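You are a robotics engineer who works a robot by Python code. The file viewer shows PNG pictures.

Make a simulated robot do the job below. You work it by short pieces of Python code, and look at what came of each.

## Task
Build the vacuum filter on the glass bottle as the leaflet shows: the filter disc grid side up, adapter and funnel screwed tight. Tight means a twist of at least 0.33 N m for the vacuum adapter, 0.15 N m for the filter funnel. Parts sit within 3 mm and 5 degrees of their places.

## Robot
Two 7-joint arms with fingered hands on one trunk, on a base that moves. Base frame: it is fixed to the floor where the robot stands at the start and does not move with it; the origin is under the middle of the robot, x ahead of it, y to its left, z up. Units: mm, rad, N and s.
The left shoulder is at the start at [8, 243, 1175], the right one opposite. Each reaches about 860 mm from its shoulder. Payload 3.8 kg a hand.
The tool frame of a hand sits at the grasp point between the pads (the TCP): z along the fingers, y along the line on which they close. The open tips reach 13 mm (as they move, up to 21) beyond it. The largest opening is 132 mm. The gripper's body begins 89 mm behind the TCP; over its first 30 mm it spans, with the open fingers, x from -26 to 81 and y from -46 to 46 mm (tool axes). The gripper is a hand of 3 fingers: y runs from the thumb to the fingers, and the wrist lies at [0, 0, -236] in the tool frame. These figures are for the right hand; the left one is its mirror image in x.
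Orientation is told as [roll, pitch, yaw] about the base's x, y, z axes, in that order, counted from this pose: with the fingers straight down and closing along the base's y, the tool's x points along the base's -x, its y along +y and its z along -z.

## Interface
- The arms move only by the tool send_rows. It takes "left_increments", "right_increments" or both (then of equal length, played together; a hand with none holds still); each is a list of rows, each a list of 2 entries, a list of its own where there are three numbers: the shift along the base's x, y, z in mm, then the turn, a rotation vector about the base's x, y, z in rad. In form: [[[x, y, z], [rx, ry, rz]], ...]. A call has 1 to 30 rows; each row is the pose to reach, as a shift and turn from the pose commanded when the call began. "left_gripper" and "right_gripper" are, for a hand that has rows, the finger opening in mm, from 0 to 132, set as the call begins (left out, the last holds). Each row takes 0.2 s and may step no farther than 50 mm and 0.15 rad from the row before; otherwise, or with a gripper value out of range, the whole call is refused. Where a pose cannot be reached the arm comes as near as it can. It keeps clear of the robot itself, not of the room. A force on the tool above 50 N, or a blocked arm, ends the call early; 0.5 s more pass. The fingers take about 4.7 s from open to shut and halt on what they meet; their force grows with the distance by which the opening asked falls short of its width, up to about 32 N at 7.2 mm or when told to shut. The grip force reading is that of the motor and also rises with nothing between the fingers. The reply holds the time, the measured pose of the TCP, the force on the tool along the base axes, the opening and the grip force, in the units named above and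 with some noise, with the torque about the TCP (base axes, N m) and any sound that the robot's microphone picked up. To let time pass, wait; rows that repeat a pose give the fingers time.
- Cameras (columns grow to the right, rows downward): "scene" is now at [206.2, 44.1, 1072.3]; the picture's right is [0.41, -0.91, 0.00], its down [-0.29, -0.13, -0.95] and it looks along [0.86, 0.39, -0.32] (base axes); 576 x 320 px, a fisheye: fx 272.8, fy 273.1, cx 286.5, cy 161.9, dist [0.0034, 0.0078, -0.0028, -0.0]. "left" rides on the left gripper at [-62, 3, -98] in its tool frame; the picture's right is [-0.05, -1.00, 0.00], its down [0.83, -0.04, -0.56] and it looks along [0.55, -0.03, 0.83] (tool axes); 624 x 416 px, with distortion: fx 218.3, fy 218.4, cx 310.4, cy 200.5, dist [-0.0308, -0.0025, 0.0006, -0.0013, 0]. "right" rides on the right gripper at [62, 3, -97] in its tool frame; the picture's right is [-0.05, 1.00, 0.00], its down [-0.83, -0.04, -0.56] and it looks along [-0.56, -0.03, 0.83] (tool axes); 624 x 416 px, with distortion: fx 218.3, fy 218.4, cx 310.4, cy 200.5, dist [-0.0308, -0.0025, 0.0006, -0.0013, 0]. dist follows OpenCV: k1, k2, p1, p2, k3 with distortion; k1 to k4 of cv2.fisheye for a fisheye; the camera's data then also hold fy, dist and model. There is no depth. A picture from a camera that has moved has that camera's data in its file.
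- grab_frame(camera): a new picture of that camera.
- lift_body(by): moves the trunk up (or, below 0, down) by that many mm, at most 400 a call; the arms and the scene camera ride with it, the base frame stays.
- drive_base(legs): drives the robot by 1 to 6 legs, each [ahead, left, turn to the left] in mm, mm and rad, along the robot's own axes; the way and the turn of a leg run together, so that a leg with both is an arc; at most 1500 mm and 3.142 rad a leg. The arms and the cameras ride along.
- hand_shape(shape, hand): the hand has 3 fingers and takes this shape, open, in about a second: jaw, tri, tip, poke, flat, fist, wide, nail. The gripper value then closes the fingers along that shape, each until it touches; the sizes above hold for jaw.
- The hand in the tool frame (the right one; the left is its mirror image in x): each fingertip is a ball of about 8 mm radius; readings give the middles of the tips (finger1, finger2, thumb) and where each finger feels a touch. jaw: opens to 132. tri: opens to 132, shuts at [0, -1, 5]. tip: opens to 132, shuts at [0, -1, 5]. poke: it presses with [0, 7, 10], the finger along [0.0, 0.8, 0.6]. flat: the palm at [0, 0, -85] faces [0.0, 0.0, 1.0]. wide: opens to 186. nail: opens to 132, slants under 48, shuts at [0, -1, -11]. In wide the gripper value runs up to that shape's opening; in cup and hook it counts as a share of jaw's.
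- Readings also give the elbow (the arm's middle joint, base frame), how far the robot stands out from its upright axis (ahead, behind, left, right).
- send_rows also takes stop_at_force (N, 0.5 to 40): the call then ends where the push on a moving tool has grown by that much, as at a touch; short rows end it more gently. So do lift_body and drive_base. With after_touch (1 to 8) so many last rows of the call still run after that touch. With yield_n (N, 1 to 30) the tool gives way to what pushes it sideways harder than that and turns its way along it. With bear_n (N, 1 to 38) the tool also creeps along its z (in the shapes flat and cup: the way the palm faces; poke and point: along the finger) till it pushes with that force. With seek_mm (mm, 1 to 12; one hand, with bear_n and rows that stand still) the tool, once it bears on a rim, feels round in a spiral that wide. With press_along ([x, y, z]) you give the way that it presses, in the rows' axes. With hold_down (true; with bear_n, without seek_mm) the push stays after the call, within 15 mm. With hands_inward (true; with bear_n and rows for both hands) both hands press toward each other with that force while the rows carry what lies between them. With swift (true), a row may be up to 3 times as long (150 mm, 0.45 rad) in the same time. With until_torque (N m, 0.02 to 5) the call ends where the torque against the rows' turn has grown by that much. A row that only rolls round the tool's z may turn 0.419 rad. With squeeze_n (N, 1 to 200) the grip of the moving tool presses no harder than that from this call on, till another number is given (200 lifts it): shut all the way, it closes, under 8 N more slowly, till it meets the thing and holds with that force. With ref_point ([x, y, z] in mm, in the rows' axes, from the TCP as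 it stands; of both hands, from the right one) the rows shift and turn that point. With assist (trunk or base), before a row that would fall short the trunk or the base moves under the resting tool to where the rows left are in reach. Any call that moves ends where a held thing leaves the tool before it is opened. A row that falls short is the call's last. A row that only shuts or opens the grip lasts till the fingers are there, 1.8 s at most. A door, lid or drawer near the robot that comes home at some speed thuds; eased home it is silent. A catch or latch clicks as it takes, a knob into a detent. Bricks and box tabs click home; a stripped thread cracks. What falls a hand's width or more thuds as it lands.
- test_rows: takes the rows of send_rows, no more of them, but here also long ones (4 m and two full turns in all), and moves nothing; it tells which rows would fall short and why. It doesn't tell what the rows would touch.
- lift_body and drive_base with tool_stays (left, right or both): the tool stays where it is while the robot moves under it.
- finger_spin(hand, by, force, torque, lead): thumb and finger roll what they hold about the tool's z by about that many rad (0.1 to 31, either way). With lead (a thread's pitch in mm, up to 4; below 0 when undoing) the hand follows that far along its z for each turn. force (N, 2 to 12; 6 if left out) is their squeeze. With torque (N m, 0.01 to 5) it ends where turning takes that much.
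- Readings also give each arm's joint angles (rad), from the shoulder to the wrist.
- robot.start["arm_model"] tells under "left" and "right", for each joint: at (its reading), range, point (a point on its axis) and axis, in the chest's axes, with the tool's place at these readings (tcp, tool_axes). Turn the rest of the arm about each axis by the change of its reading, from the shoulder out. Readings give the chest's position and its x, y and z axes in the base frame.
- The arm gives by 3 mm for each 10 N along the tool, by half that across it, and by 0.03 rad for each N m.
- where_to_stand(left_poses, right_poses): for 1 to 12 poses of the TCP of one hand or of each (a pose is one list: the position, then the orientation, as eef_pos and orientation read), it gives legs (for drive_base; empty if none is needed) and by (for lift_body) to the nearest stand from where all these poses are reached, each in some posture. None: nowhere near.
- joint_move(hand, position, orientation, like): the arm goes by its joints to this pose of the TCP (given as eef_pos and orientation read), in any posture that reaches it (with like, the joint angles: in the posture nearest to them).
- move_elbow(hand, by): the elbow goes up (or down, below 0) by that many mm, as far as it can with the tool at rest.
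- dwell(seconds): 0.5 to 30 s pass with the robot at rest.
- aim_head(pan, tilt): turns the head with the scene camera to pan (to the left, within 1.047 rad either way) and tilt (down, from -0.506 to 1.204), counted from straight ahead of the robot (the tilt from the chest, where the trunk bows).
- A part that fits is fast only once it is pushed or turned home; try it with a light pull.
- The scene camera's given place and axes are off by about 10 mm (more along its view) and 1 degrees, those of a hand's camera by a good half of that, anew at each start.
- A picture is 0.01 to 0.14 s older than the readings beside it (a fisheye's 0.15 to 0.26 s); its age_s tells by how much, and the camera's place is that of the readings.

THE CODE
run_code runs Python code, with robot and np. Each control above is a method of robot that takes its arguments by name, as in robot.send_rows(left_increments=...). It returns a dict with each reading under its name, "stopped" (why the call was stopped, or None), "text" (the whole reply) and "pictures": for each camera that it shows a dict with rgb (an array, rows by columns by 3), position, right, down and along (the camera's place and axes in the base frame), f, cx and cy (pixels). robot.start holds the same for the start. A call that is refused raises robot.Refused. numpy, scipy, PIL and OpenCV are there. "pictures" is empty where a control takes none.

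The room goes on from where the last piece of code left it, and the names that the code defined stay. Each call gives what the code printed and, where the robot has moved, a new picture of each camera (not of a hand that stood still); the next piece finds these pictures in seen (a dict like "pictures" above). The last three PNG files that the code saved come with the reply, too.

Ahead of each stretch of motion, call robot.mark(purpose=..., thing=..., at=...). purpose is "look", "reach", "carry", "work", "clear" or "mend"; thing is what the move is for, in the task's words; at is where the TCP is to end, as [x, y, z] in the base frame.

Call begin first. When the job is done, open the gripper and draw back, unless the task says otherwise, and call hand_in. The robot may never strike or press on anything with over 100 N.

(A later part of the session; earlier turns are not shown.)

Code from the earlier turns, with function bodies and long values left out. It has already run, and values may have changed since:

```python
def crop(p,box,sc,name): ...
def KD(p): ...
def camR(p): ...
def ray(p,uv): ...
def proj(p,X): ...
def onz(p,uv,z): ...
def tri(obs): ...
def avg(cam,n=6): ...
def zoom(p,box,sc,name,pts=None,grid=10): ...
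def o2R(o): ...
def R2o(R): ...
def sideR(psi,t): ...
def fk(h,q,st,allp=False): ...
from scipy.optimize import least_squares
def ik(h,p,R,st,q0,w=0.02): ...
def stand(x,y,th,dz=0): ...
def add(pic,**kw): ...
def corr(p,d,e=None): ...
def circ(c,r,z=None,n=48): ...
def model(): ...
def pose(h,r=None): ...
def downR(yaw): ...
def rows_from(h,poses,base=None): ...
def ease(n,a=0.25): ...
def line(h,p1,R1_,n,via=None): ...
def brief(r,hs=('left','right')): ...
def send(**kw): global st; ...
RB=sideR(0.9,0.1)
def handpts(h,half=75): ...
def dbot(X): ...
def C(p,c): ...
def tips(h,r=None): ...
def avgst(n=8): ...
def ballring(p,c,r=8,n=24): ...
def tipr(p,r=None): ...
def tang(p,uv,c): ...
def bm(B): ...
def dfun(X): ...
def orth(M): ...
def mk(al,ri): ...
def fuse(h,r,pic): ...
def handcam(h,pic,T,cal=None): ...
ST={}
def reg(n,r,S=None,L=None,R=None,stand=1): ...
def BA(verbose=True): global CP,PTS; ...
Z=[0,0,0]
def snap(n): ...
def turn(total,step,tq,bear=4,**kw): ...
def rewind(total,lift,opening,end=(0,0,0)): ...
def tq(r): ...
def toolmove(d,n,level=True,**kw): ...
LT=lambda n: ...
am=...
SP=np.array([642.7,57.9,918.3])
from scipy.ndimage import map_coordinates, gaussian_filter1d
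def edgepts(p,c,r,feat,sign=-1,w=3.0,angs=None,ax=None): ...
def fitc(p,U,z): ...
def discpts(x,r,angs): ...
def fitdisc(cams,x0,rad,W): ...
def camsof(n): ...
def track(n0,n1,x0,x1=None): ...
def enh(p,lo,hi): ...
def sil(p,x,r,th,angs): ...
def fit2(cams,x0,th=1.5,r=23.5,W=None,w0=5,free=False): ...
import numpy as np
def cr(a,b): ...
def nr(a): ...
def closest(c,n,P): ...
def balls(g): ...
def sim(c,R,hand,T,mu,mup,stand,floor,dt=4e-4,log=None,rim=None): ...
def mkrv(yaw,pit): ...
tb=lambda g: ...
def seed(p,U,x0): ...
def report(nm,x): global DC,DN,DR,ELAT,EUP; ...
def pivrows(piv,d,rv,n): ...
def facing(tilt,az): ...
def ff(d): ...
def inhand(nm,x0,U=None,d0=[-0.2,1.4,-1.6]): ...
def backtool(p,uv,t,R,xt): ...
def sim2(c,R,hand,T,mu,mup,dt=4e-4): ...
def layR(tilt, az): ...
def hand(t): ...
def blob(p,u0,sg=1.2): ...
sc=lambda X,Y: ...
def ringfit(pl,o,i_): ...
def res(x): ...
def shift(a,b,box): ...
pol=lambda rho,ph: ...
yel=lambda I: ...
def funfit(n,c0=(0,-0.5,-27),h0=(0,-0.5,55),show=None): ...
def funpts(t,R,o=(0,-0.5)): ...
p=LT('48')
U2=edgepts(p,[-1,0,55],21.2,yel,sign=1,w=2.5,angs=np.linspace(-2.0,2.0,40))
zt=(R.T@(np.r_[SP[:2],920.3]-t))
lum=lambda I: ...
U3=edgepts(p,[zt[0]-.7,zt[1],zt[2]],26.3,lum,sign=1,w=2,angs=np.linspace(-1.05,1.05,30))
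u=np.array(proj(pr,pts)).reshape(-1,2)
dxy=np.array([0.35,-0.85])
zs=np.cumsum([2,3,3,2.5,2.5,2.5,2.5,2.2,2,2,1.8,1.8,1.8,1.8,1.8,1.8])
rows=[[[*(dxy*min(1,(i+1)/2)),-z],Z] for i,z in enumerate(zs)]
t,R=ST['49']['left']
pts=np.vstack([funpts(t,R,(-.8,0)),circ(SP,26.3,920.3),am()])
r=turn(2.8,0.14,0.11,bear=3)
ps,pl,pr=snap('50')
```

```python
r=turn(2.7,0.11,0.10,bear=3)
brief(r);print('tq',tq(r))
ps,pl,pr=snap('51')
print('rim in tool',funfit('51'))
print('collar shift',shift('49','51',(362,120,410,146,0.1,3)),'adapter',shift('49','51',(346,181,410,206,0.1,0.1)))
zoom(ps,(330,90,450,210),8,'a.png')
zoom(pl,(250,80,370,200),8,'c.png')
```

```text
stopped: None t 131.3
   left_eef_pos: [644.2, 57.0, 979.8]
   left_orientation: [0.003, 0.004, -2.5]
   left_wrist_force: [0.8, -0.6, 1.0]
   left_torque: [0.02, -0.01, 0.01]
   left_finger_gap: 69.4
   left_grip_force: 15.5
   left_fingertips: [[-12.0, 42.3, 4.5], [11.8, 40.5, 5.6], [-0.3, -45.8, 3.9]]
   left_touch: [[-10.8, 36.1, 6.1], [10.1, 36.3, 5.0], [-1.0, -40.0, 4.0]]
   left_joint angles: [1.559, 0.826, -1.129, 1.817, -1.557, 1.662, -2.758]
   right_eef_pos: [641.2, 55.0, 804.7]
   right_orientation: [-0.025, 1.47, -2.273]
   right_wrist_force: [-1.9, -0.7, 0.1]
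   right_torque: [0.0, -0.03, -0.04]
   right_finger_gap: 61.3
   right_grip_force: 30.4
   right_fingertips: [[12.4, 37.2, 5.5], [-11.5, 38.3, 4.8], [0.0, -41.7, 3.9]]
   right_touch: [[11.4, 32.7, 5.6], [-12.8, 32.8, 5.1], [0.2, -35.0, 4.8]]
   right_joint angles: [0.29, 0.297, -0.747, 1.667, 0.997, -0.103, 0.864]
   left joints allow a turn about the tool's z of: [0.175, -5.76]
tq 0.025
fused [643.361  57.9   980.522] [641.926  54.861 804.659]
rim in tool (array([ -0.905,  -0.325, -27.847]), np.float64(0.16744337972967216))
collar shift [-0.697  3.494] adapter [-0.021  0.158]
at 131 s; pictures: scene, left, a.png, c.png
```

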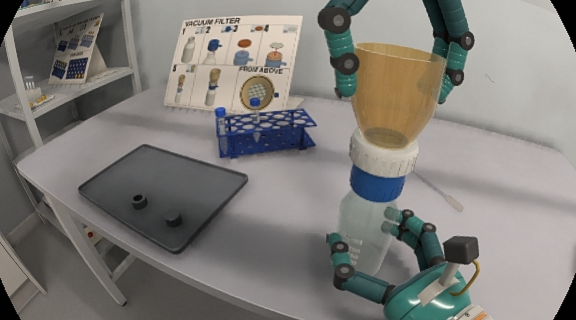

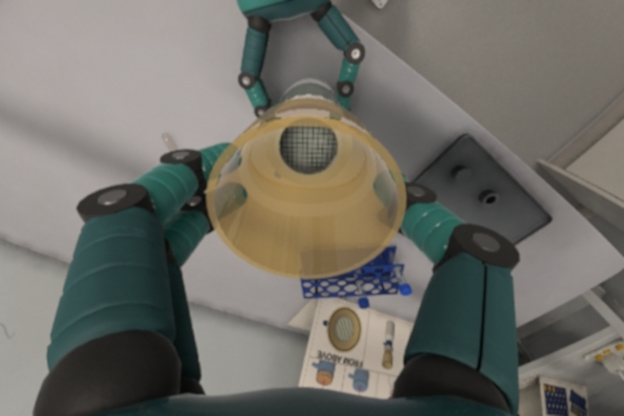

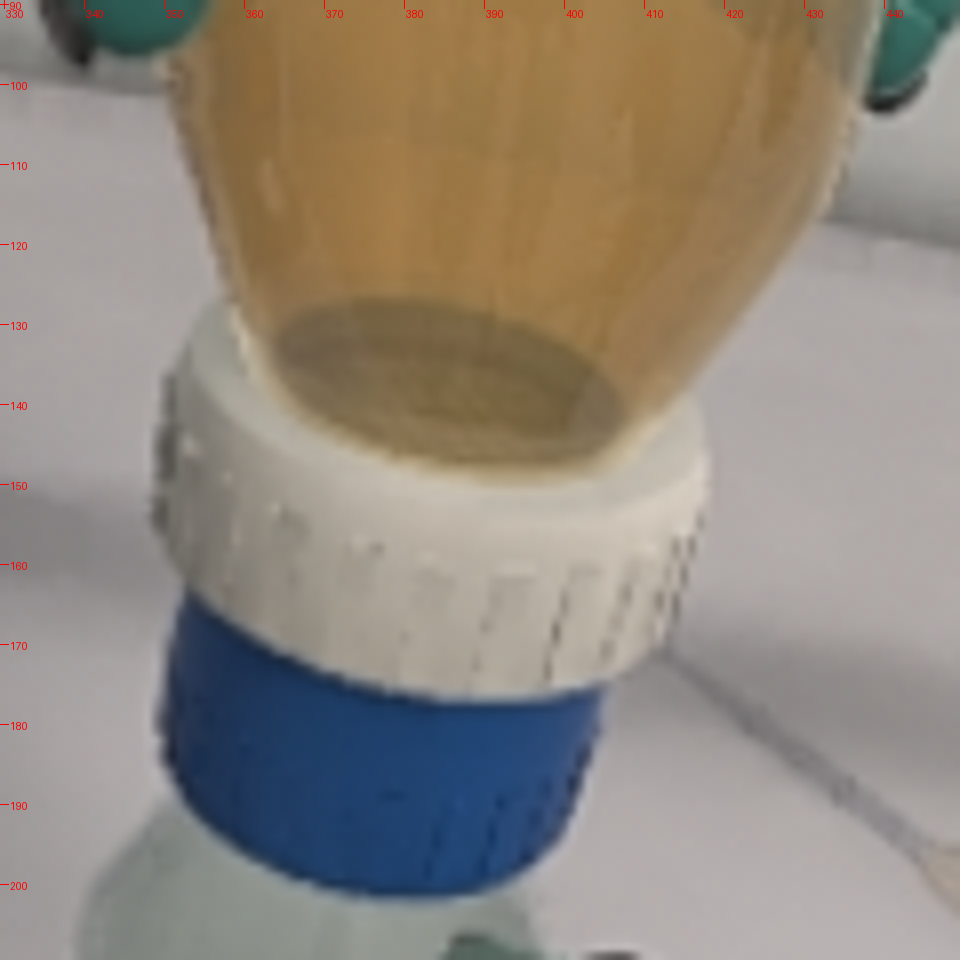

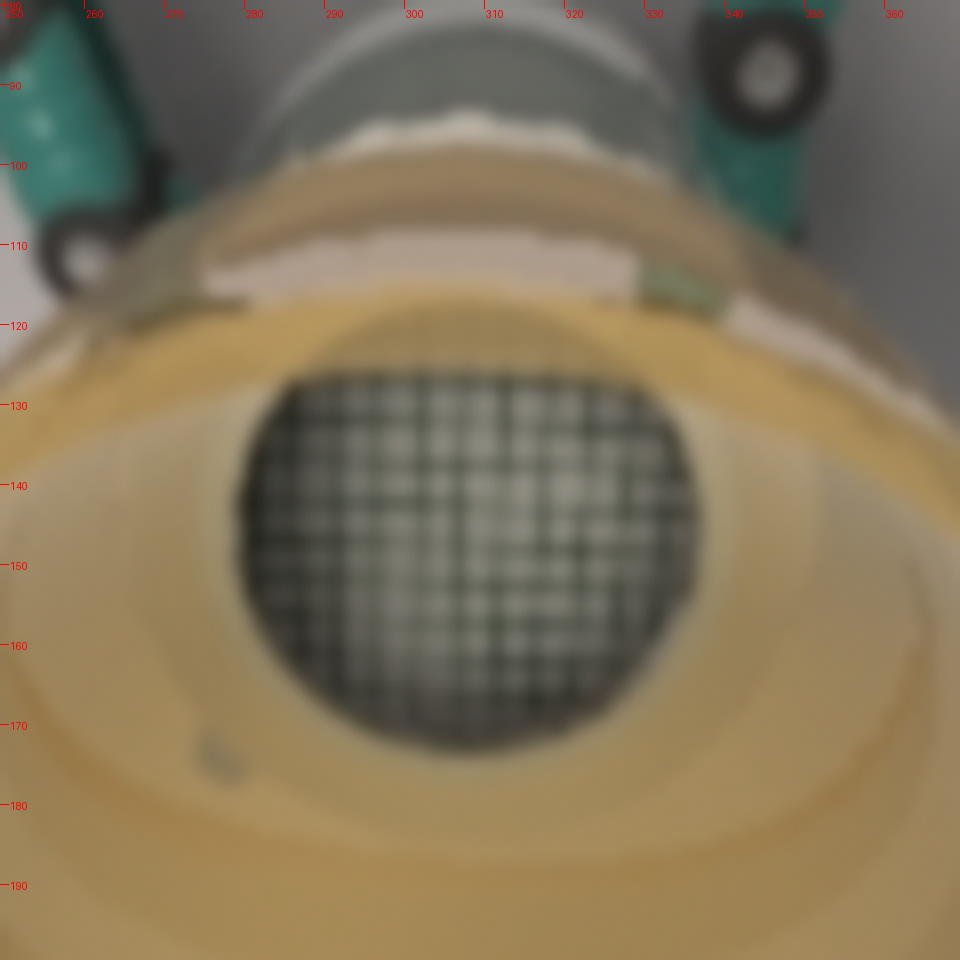

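```python
robot.mark(purpose='reach',thing='filter funnel',at=[643.2,57.8,980.])
steps=np.array([0.1,0.26]+[0.39]*12+[0.26,0.1]);ang=np.cumsum(steps);print(ang[-1])
rows=[[Z,Z]]+[[Z,[0,0,float(a)]] for a in ang]
r=send(left_increments=rows,left_gripper=92)
brief(r,('left',))
ps,pl,pr=snap('52')
print('rim in tool',funfit('52'))
print('collar shift',shift('49','52',(362,120,410,146,0.1,3)),'adapter',shift('49','52',(346,181,410,206,0.1,0.1)))
```

```text
5.3999999999999995
stopped: None t 136.1
   left_eef_pos: [643.2, 57.6, 979.8]
   left_orientation: [0.0, -0.003, 2.899]
   left_wrist_force: [0.7, 0.2, 0.3]
   left_torque: [0.03, -0.01, 0.01]
   left_finger_gap: 89.9
   left_grip_force: 0.1
   left_fingertips: [[-12.1, 54.0, 5.0], [11.9, 53.7, 4.7], [0.2, -55.2, 4.4]]
   left_joint angles: [1.571, 0.826, -1.148, 1.808, -1.545, 1.651, 2.639]
   left joints allow a turn about the tool's z of: [5.585, -0.349]
fused [642.383  57.198 979.919] [642.032  54.988 804.704]
rim in tool (array([ -0.697,  -0.056, -28.894]), np.float64(0.09149323232849582))
collar shift [-0.685  3.367] adapter [-0.03   0.025]
at 136 s; pictures: scene, left
```

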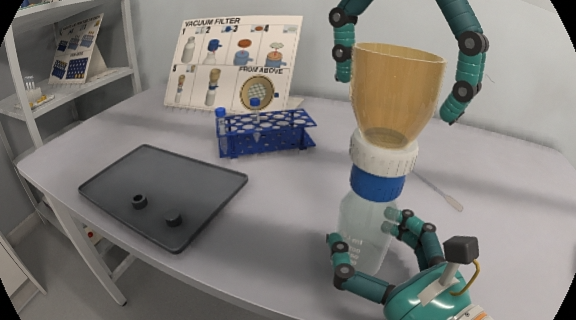

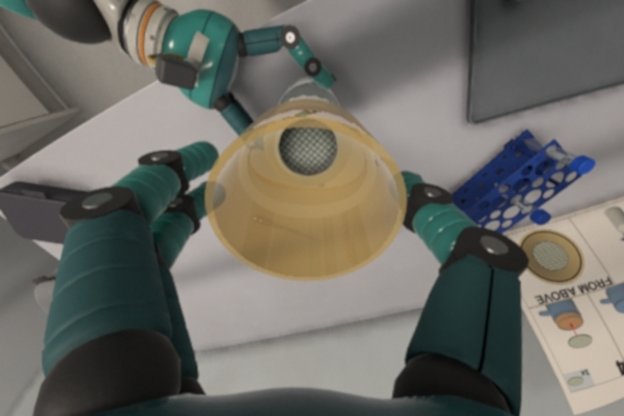

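```python
r=send(left_increments=[[Z,Z]],left_gripper=0,squeeze_n=15)
print(r['left_finger_gap'],r['left_grip_force'],r['left_wrist_force'],r['left_torque'])
robot.mark(purpose='work',thing='filter funnel',at=[643.2,57.8,977.])
r=turn(2.7,0.0901,0.09,bear=3)
brief(r);print('tq',tq(r))
ps,pl,pr=snap('53')
print('rim in tool',funfit('53'))
print('collar shift',shift('49','53',(362,120,410,146,0.1,5)),'adapter',shift('49','53',(346,183,410,206,0.1,0.1)))
zoom(ps,(330,90,450,210),8,'a.png')
zoom(pl,(250,80,370,200),8,'c.png')
```

```text
70.0 14.6 [0.0, 0.2, -0.7] [-0.02, 0.0, 0.05]
stopped: None t 144.1
   left_eef_pos: [642.4, 58.0, 978.5]
   left_orientation: [-0.001, -0.006, 0.2]
   left_wrist_force: [0.5, 1.3, 3.2]
   left_torque: [0.0, -0.01, 0.03]
   left_finger_gap: 69.6
   left_grip_force: 15.0
   left_fingertips: [[-11.9, 41.8, 6.0], [12.2, 40.9, 5.7], [-0.6, -45.6, 3.4]]
   left_touch: [[-10.2, 36.5, 4.9], [11.4, 36.2, 5.1], [1.2, -39.1, 4.4]]
   left_joint angles: [1.55, 0.824, -1.129, 1.824, -1.566, 1.662, -0.052]
   right_eef_pos: [641.3, 54.9, 804.7]
   right_orientation: [-0.035, 1.471, -2.282]
   right_wrist_force: [-0.3, -0.2, -0.1]
   right_torque: [0.02, 0.01, -0.03]
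   right_finger_gap: 61.3
   right_grip_force: 30.5
   right_fingertips: [[12.4, 37.2, 5.5], [-11.5, 38.3, 4.8], [0.0, -41.7, 3.9]]
   right_touch: [[12.2, 33.7, 4.8], [-12.0, 33.3, 4.8], [-0.2, -35.0, 4.0]]
   right_joint angles: [0.291, 0.297, -0.747, 1.667, 0.998, -0.103, 0.864]
   left joints allow a turn about the tool's z of: [2.793, -2.967]
tq 0.03
fused [641.865  57.838 978.2  ] [642.046  54.755 804.631]
rim in tool (array([ -0.501,  -0.436, -29.142]), np.float64(0.15850609876408583))
collar shift [-0.661  5.079] adapter [0.218 0.112]
at 144 s; pictures: scene, left, a.png, c.png
```

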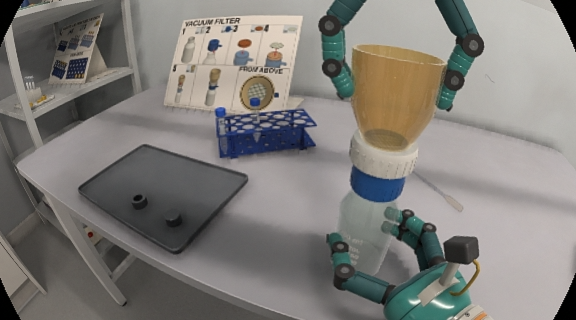

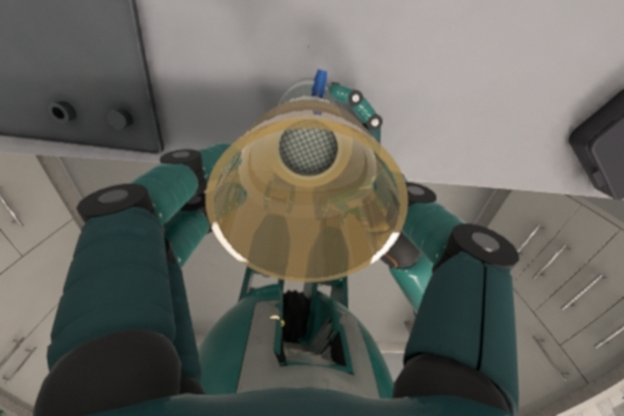

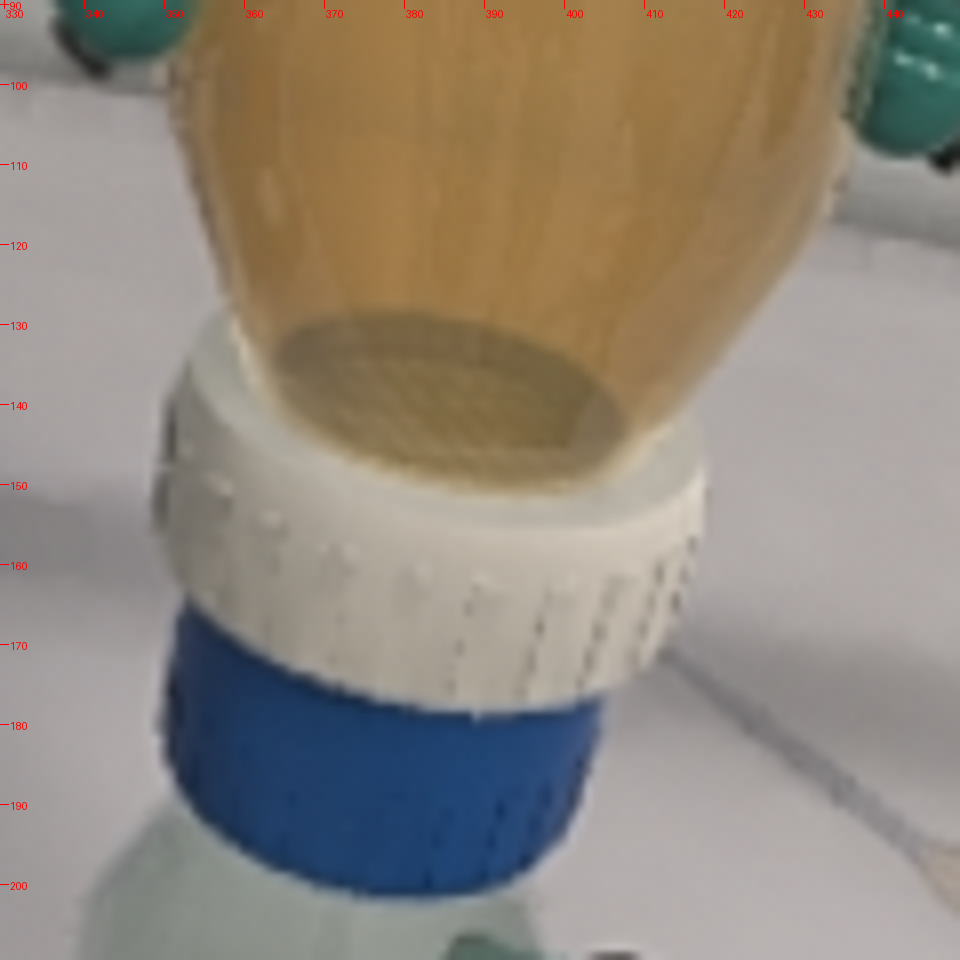

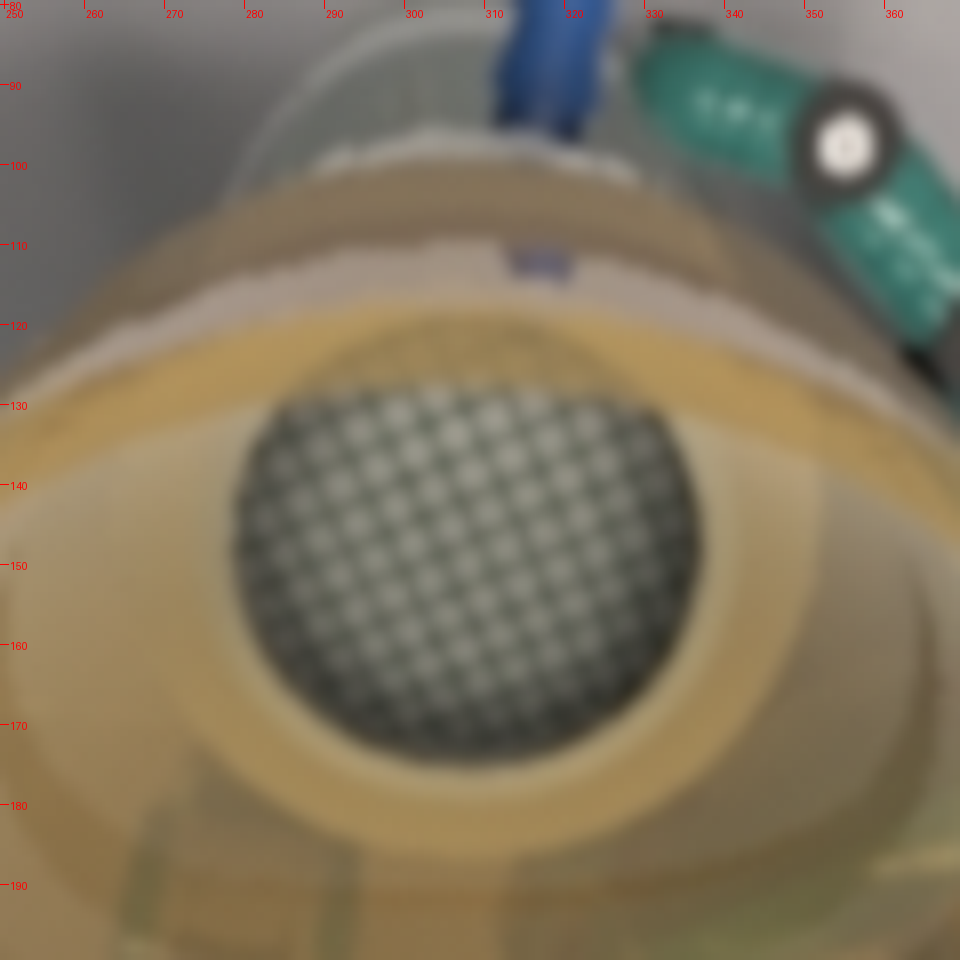

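```python
r=turn(2.1,0.0701,0.09,bear=3)
brief(r);print('tq',tq(r))
ps,pl,pr=snap('54')
print('rim in tool',funfit('54'))
print('collar shift',shift('49','54',(362,120,410,146,0.1,5)),'adapter',shift('49','54',(346,184,410,206,0.1,0.1)))
zoom(ps,(330,90,450,210),8,'a.png')
zoom(pl,(250,80,370,200),8,'c.png')
```

```text
stopped: stopped in row 23 (left hand): the torque grew by the amount asked; the commanded pose is now the measured one t 149.1
   left_eef_pos: [643.2, 58.6, 978.2]
   left_orientation: [0.002, -0.005, -1.288]
   left_wrist_force: [0.2, 0.9, 0.3]
   left_torque: [0.03, 0.01, -0.01]
   left_finger_gap: 69.5
   left_grip_force: 15.2
   left_fingertips: [[-11.9, 41.8, 6.0], [12.2, 40.9, 5.7], [-0.6, -45.6, 3.4]]
   left_touch: [[-9.7, 36.8, 5.2], [10.8, 36.0, 6.0], [0.5, -38.4, 3.6]]
   left_joint angles: [1.543, 0.824, -1.121, 1.82, -1.569, 1.662, -1.548]
   right_eef_pos: [641.3, 55.0, 804.7]
   right_orientation: [-0.029, 1.471, -2.274]
   right_wrist_force: [-0.9, -0.1, 0.2]
   right_torque: [0.05, -0.01, 0.01]
   right_finger_gap: 61.3
   right_grip_force: 30.4
   right_fingertips: [[12.4, 37.2, 5.5], [-11.5, 38.3, 4.8], [0.0, -41.7, 3.9]]
   right_touch: [[11.3, 33.9, 5.4], [-12.2, 33.0, 5.1], [-0.2, -35.5, 4.5]]
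   right_joint angles: [0.291, 0.297, -0.749, 1.669, 0.998, -0.103, 0.864]
   left joints allow a turn about the tool's z of: [1.396, -4.538]
   stopped in row 23 (left hand): the torque grew by the amount asked; the commanded pose is now the measured one
tq -0.01
fused [642.28   58.613 978.031] [641.959  54.882 804.631]
rim in tool (array([ -0.553,  -0.437, -29.204]), np.float64(0.12864402440544964))
collar shift [-1.192  6.075] adapter [-0.012  0.143]
at 149 s; pictures: scene, left, a.png, c.png
```

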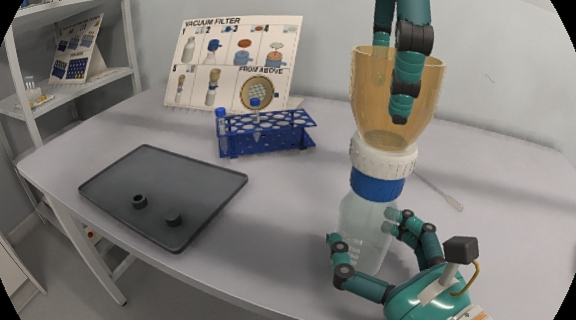

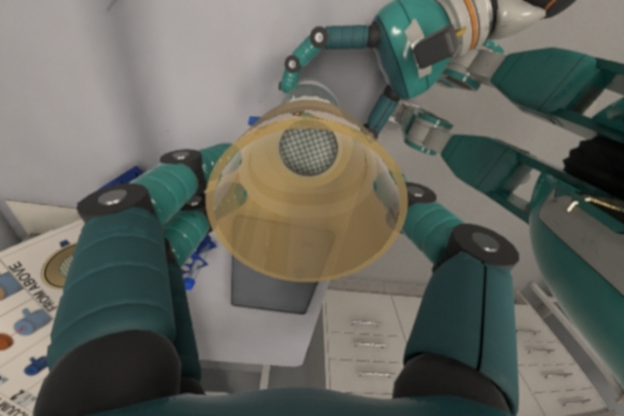

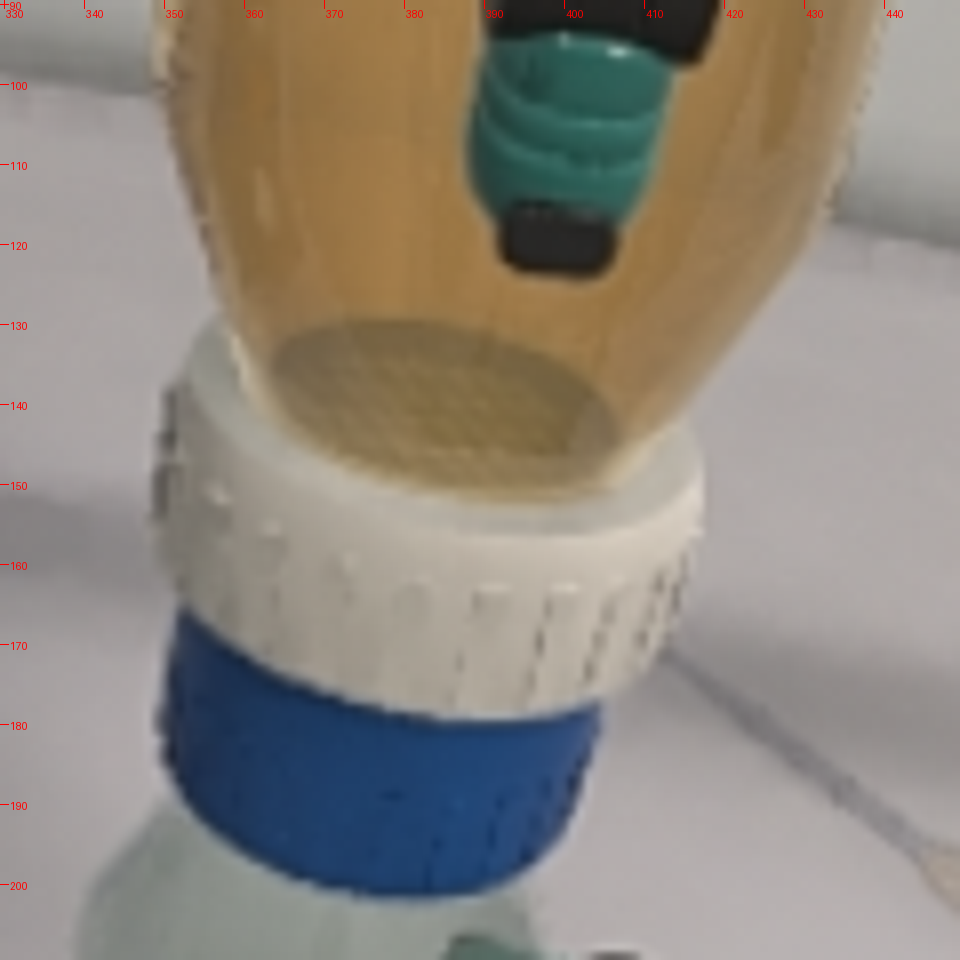

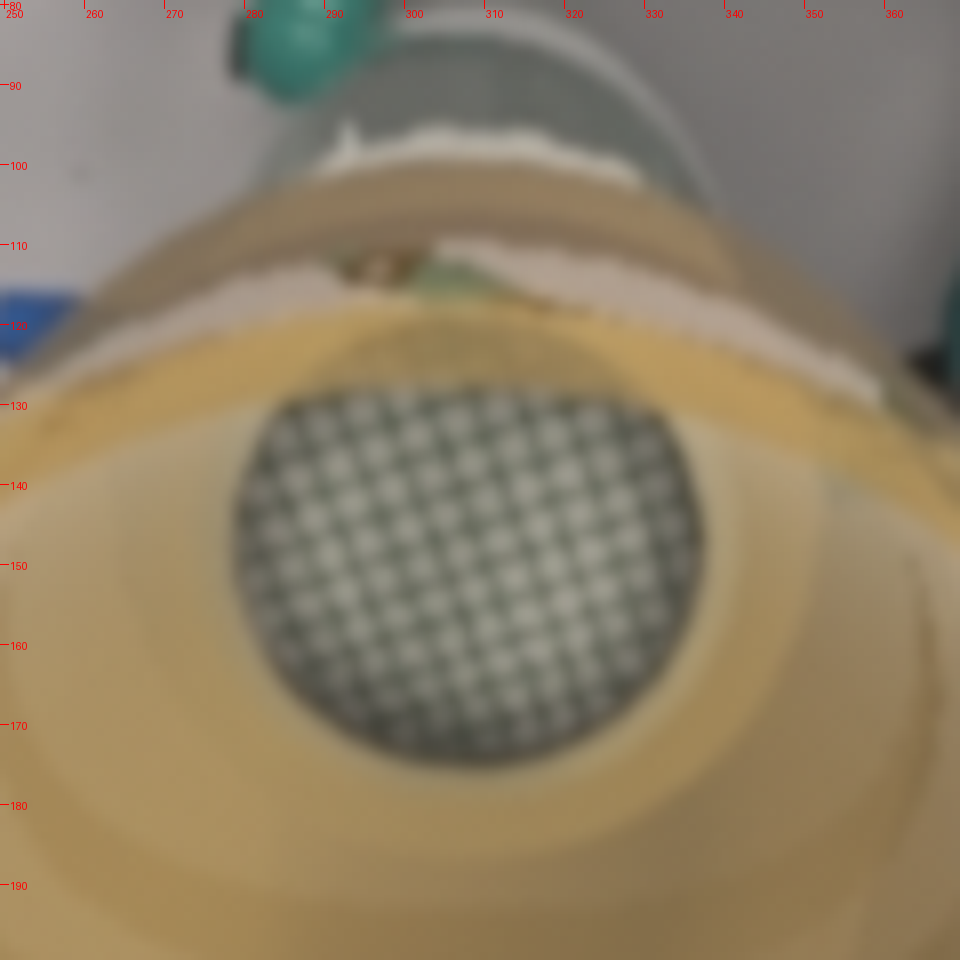

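```python
g=robot.grab_frame(camera='left');print([k for k in g.keys()])
log=[]
stepa=0.05
for i in range(8):
    r=turn(stepa,0.026,None,bear=None)
    T=tq(r);log.append((r['left_orientation'][2],r['left_torque'][2],r['right_torque'][2],T,r['left_wrist_force'],r['stopped']));print(log[-1],[l for l in r['text'].split('\n') if 'sound' in l or 'heard' in l])
    Tm=max(T,0.5*(T+r['left_torque'][2]))
    if Tm>=0.2 or r['stopped']: break
    stepa=0.05 if Tm<0.15 else 0.03
ps,pl,pr=snap('55')
print('collar shift',shift('49','55',(362,120,410,146,0.1,5)),'adapter',shift('49','55',(346,184,410,206,0.1,0.1)))
brief(r)
```

```text
['stopped', 'text', 'taken', 'pictures']
(-1.325, 0.27, -0.23, 0.25, [0.0, 0.6, -0.4], None) []
fused [642.618  58.792 977.633] [642.083  54.973 804.851]
collar shift [-1.113  6.034] adapter [0.057 0.099]
stopped: None t 149.7
   left_eef_pos: [643.3, 58.7, 978.3]
   left_orientation: [0.0, -0.003, -1.325]
   left_wrist_force: [0.0, 0.6, -0.4]
   left_torque: [0.0, 0.02, 0.27]
   left_finger_gap: 69.5
   left_grip_force: 15.0
   left_fingertips: [[-11.9, 41.8, 6.0], [12.2, 40.9, 5.7], [-0.6, -45.6, 3.4]]
   left_touch: [[-10.0, 36.9, 5.4], [11.4, 36.5, 5.4], [1.3, -38.7, 4.3]]
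   left_joint angles: [1.543, 0.824, -1.121, 1.819, -1.567, 1.663, -1.587]
   right_eef_pos: [641.4, 54.9, 804.7]
   right_orientation: [-0.029, 1.471, -2.281]
   right_wrist_force: [-0.5, 0.6, -0.2]
   right_torque: [0.01, 0.0, -0.23]
   right_finger_gap: 61.3
   right_grip_force: 30.0
   right_fingertips: [[12.4, 37.2, 5.5], [-11.5, 38.3, 4.8], [0.0, -41.7, 3.9]]
   right_touch: [[12.0, 33.7, 5.7], [-12.1, 33.1, 4.9], [0.4, -35.0, 4.0]]
   right_joint angles: [0.286, 0.291, -0.742, 1.669, 0.993, -0.106, 0.862]
   left joints allow a turn about the tool's z of: [1.396, -4.538]
at 150 s; pictures: scene
```

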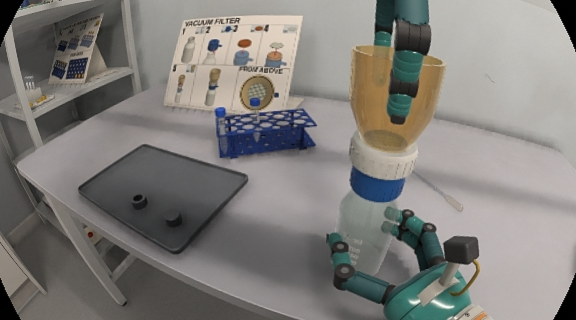

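```python
r=robot.dwell(seconds=0.5);st=r
brief(r);print('tq',tq(r))
```

```text
stopped: None t 150.2
   left_eef_pos: [643.4, 58.6, 978.2]
   left_orientation: [0.0, -0.003, -1.325]
   left_wrist_force: [1.4, -1.3, -0.5]
   left_mean force: [0.34, -0.54, 0.21]
   left_torque: [0.04, 0.03, 0.22]
   left_finger_gap: 69.5
   left_grip_force: 14.9
   left_fingertips: [[-11.9, 41.8, 6.0], [12.2, 40.9, 5.7], [-0.6, -45.6, 3.4]]
   left_touch: [[-9.0, 37.2, 4.7], [10.6, 36.7, 4.9], [1.4, -39.5, 4.2]]
   left_joint angles: [1.543, 0.822, -1.121, 1.819, -1.567, 1.663, -1.585]
   right_eef_pos: [641.4, 54.8, 804.7]
   right_orientation: [-0.027, 1.471, -2.281]
   right_wrist_force: [-1.8, -0.2, 0.0]
   right_mean force: [-1.23, 0.34, -0.01]
   right_torque: [0.01, -0.05, -0.21]
   right_finger_gap: 61.3
   right_grip_force: 29.7
   right_fingertips: [[12.4, 37.2, 5.5], [-11.5, 38.3, 4.8], [0.0, -41.7, 3.9]]
   right_touch: [[12.5, 33.1, 5.0], [-11.4, 33.4, 5.1], [-0.4, -34.8, 4.6]]
   right_joint angles: [0.283, 0.29, -0.74, 1.669, 0.99, -0.106, 0.862]
tq 0.215
at 150 s; pictures: scene
```

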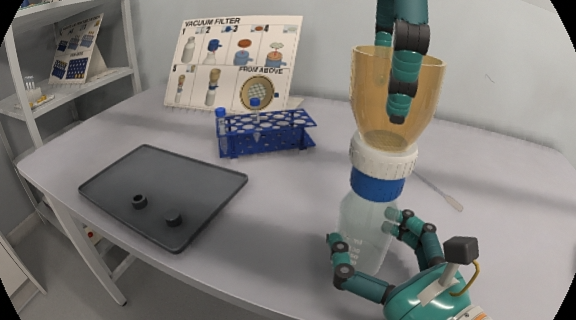

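```python
p0,R0=pose('left');PE=p0+[-40,150,75]
robot.mark(purpose='clear',thing='filter funnel',at=PE.round(1).tolist())
poses=line('left',PE,R0,11,via=[p0+[0,0,60],p0+[0,0,90]])
print(np.array([p_-p0 for p_,_ in poses]).round(1).tolist())
rows=[[Z,Z]]+rows_from('left',poses)
tr=robot.test_rows(left_increments=rows)['text'];print(tr[:100]);assert tr.startswith('every')
r=send(left_increments=rows,left_gripper=98)
brief(r)
ps,pl,pr=snap('56')
print('collar shift',shift('49','56',(362,120,410,146,0.1,5)),'adapter',shift('49','56',(346,184,410,206,0.1,0.1)))
zoom(ps,(310,20,500,320),3.5,'b.png',grid=20)
print(RB)
```

```text
[[-0.0, 0.0, 4.6], [-0.1, 0.2, 18.4], [-0.8, 2.8, 41.3], [-4.0, 15.1, 62.7], [-9.8, 36.9, 73.8], [-16.3, 61.1, 77.9], [-22.8, 85.5, 78.8], [-29.3, 110.0, 78.1], [-35.3, 132.3, 76.6], [-38.8, 145.6, 75.4], [-40.0, 150.0, 75.0]]
every row is in reach
left fingertips at the last pose, as now bent (base frame): [[647.0, 206.0, 10
stopped: None t 154.3
   left_eef_pos: [602.5, 207.9, 1052.2]
   left_orientation: [0.003, -0.006, -1.332]
   left_wrist_force: [-0.1, -0.2, 0.1]
   left_torque: [-0.04, 0.01, -0.03]
   left_finger_gap: 95.8
   left_grip_force: 0.0
   left_fingertips: [[-12.9, 57.3, 5.8], [11.7, 57.4, 5.5], [-0.4, -58.0, 3.7]]
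   left_joint angles: [1.461, 1.302, -0.915, 2.044, -1.356, 1.751, -1.801]
   right_eef_pos: [641.5, 55.0, 804.7]
   right_orientation: [-0.034, 1.471, -2.279]
   right_wrist_force: [0.7, -0.7, -0.2]
   right_torque: [0.0, 0.0, -0.03]
   right_finger_gap: 61.3
   right_grip_force: 30.4
   right_fingertips: [[12.4, 37.2, 5.5], [-11.5, 38.3, 4.8], [0.0, -41.7, 3.9]]
   right_touch: [[11.7, 33.4, 5.6], [-11.6, 32.4, 5.7], [-0.3, -34.6, 3.4]]
   right_joint angles: [0.291, 0.297, -0.749, 1.667, 0.998, -0.103, 0.864]
   left joints allow a turn about the tool's z of: [1.222, -4.887]
fused [ 602.111  208.246 1052.051] [642.086  55.026 804.708]
collar shift [-0.874  4.823] adapter [ 0.067 -0.03 ]
[[ 0.062  0.783  0.619]
 [ 0.078 -0.622  0.779]
 [ 0.995  0.    -0.1  ]]
at 154 s; pictures: scene, left, b.png
```

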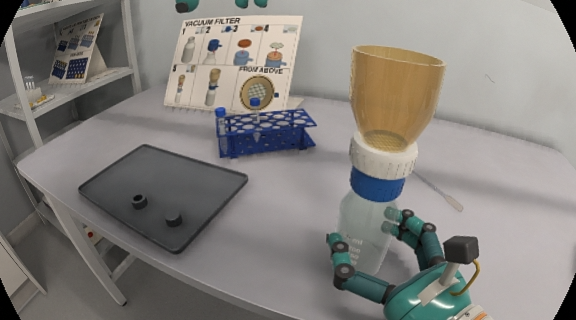

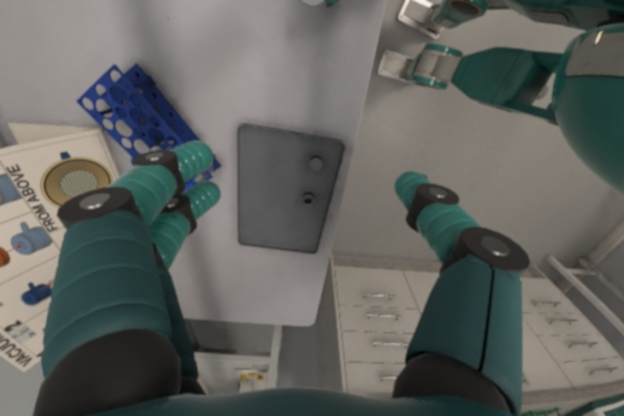

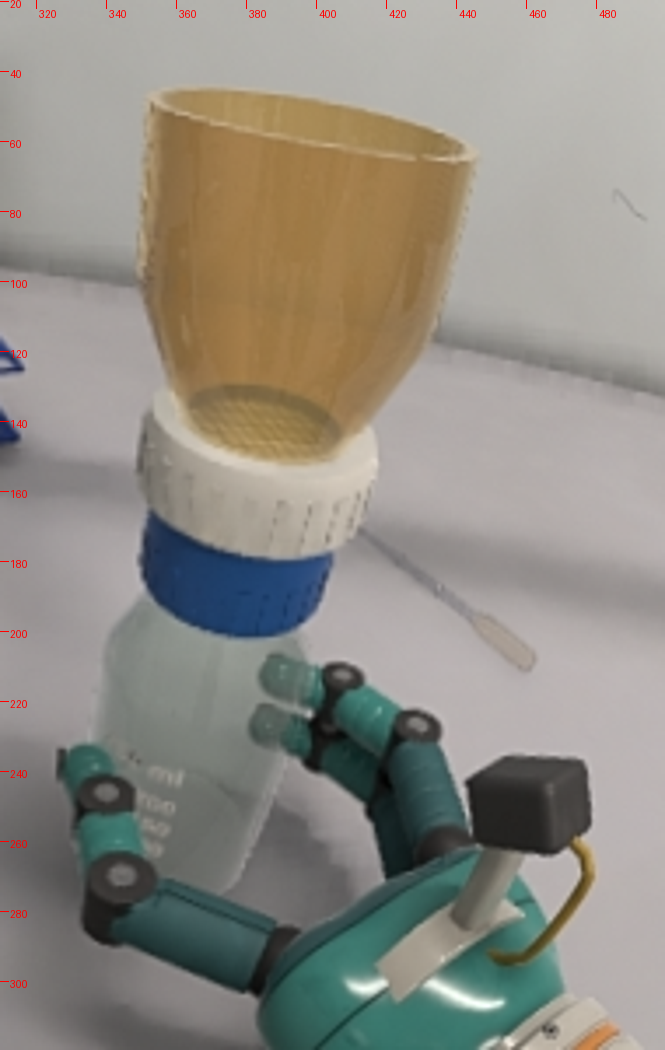

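```python
def edge(n,x0,x1,y0,y1):
    I=ST[n]['pics']['S']['rgb'].astype(float)[...,0];o=[]
    for x in range(x0,x1):
        ys=np.arange(y0,y1,0.05);g=gaussian_filter1d(map_coordinates(I,[ys,np.full_like(ys,x)],order=3),12,order=1);o.append(ys[np.argmin(g)])
    return np.mean(o)
for n in ('49','50','51','52','53','54','55','56'): print(n,round(edge(n,378,396,168,186),2))
p0,R0=pose('right');PR=p0-115*RB[:,2]+[0,0,10]
rowsR=[[Z,Z]]+rows_from('right',line('right',PR,R0,9))
print(robot.test_rows(right_increments=rowsR)['text'])
```

```text
49 173.19
50 174.79
51 176.85
52 176.64
53 178.29
54 179.24
55 179.22
56 179.02
every row is in reach
right fingertips at the last pose, as now bent (base frame): [[605.0, -54.0, 838.0], [603.0, -56.0, 814.0], [542.0, -6.0, 826.0]]
at 154 s; pictures: scene
```

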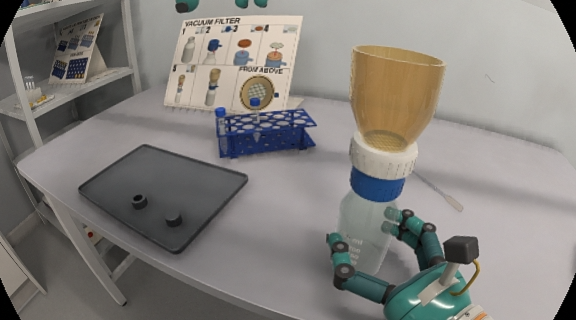

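```python
robot.mark(purpose='clear',thing='glass bottle',at=PR.round(1).tolist())
r=send(right_increments=rowsR,right_gripper=96)
brief(r)
ps,pl,pr=snap('57')
print('collar edge',edge('57',378,396,168,186),'adapter',shift('56','57',(346,184,410,206,0.1,0.1)),'funnel rim',shift('56','57',(345,38,452,75,0.1,0.1)))
zoom(ps,(310,20,500,320),3.5,'a.png',grid=20)
zoom(pr,(170,0,450,300),3.5,'b.png',grid=20)
zoom(ps,(10,0,330,260),3.5,'c.png',grid=20)
```

```text
stopped: None t 157.9
   left_eef_pos: [602.6, 207.9, 1052.1]
   left_orientation: [0.003, -0.006, -1.332]
   left_wrist_force: [0.6, -0.3, 0.3]
   left_torque: [0.05, 0.02, -0.04]
   left_finger_gap: 95.8
   left_grip_force: 0.0
   left_fingertips: [[-12.9, 57.3, 5.8], [11.7, 57.4, 5.5], [-0.4, -58.0, 3.7]]
   left_joint angles: [1.463, 1.302, -0.915, 2.044, -1.356, 1.751, -1.799]
   right_eef_pos: [570.7, -34.9, 826.4]
   right_orientation: [-0.04, 1.47, -2.286]
   right_wrist_force: [-0.2, -0.3, -0.7]
   right_torque: [-0.02, 0.0, 0.0]
   right_finger_gap: 93.9
   right_grip_force: 0.0
   right_fingertips: [[11.9, 55.7, 4.6], [-11.7, 56.3, 4.7], [-0.2, -56.7, 5.1]]
   right_joint angles: [0.08, 0.588, -0.733, 1.998, 1.044, -0.065, 0.885]
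   right joints allow a turn about the tool's z of: [2.793, -6.283]
fused [ 602.23   208.259 1051.914] [571.657 -34.228 826.145]
collar edge 179.02222222222474 adapter [-0.019 -0.057] funnel rim [-0.013  0.034]
at 158 s; pictures: scene, right, a.png, b.png, c.png
```

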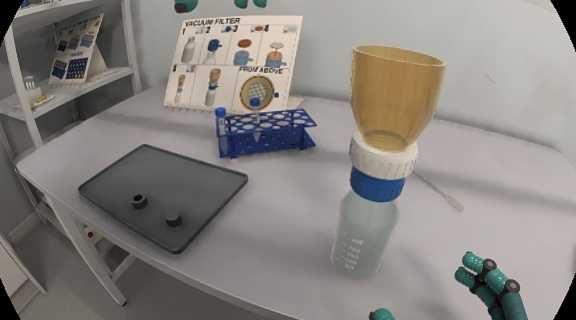

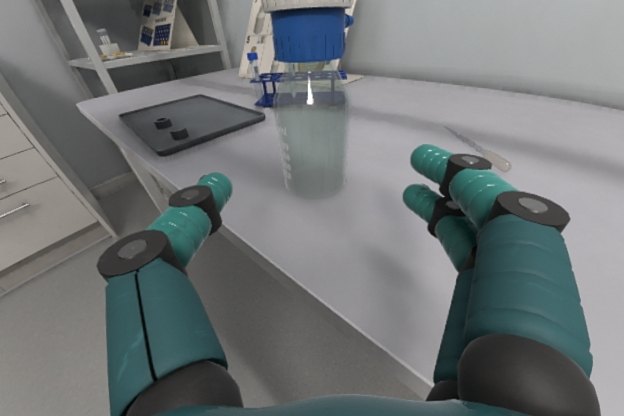

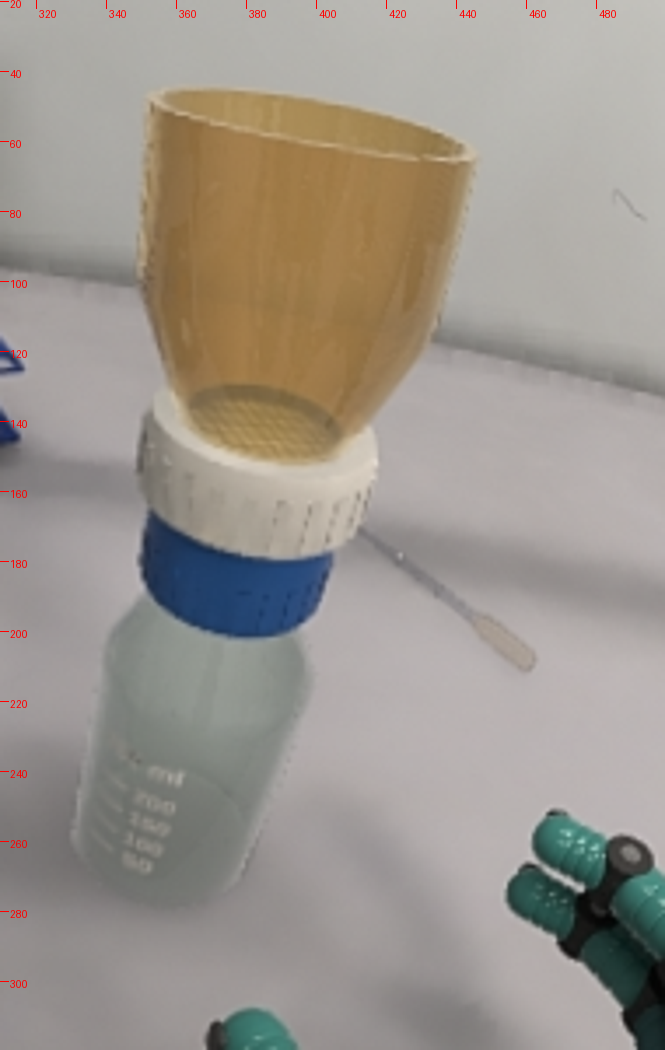

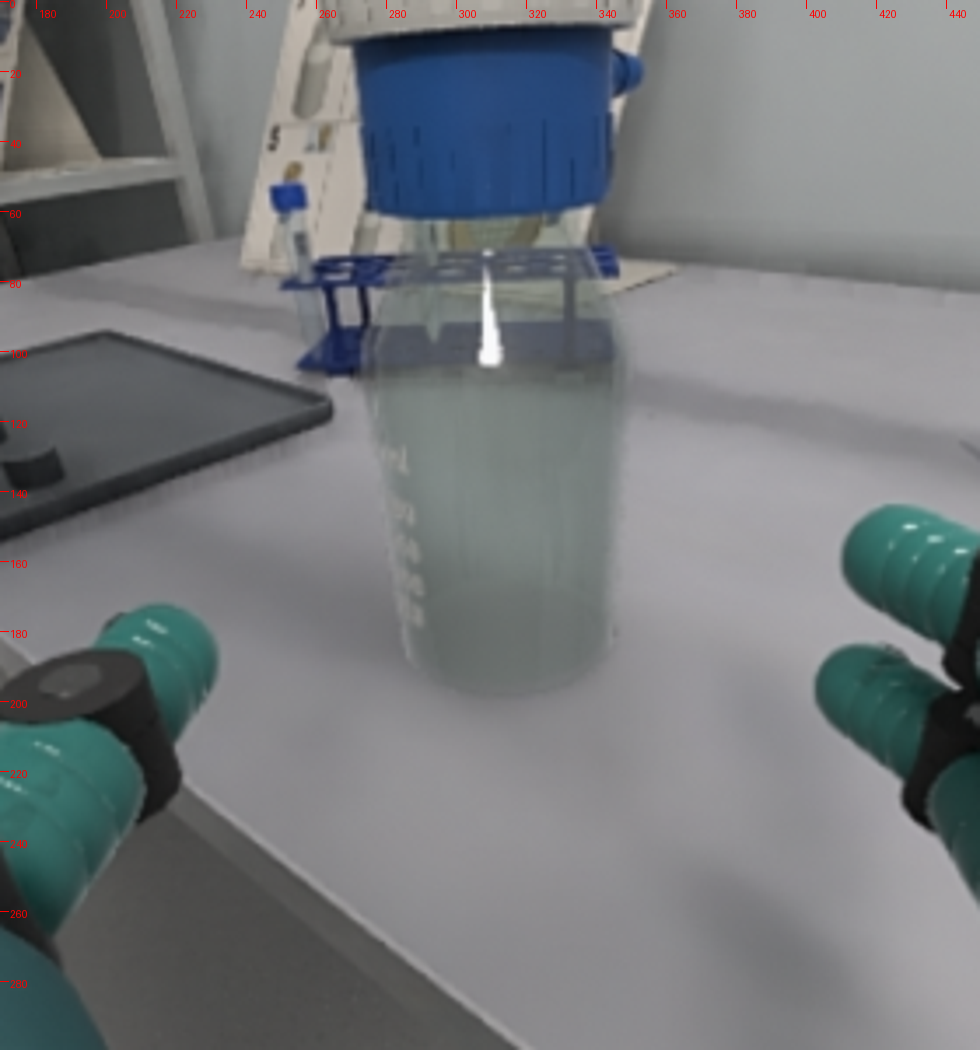

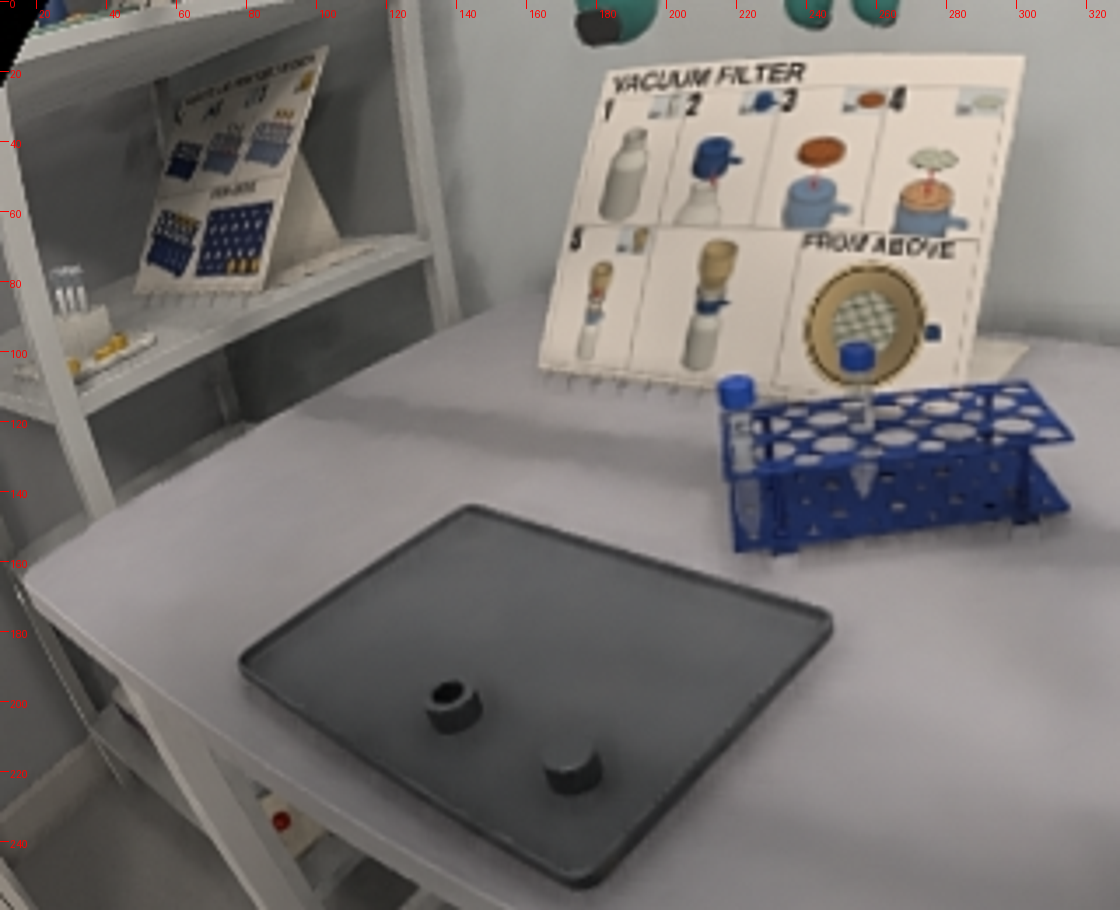

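Request:
hand_in()

```text
Handed in.
```

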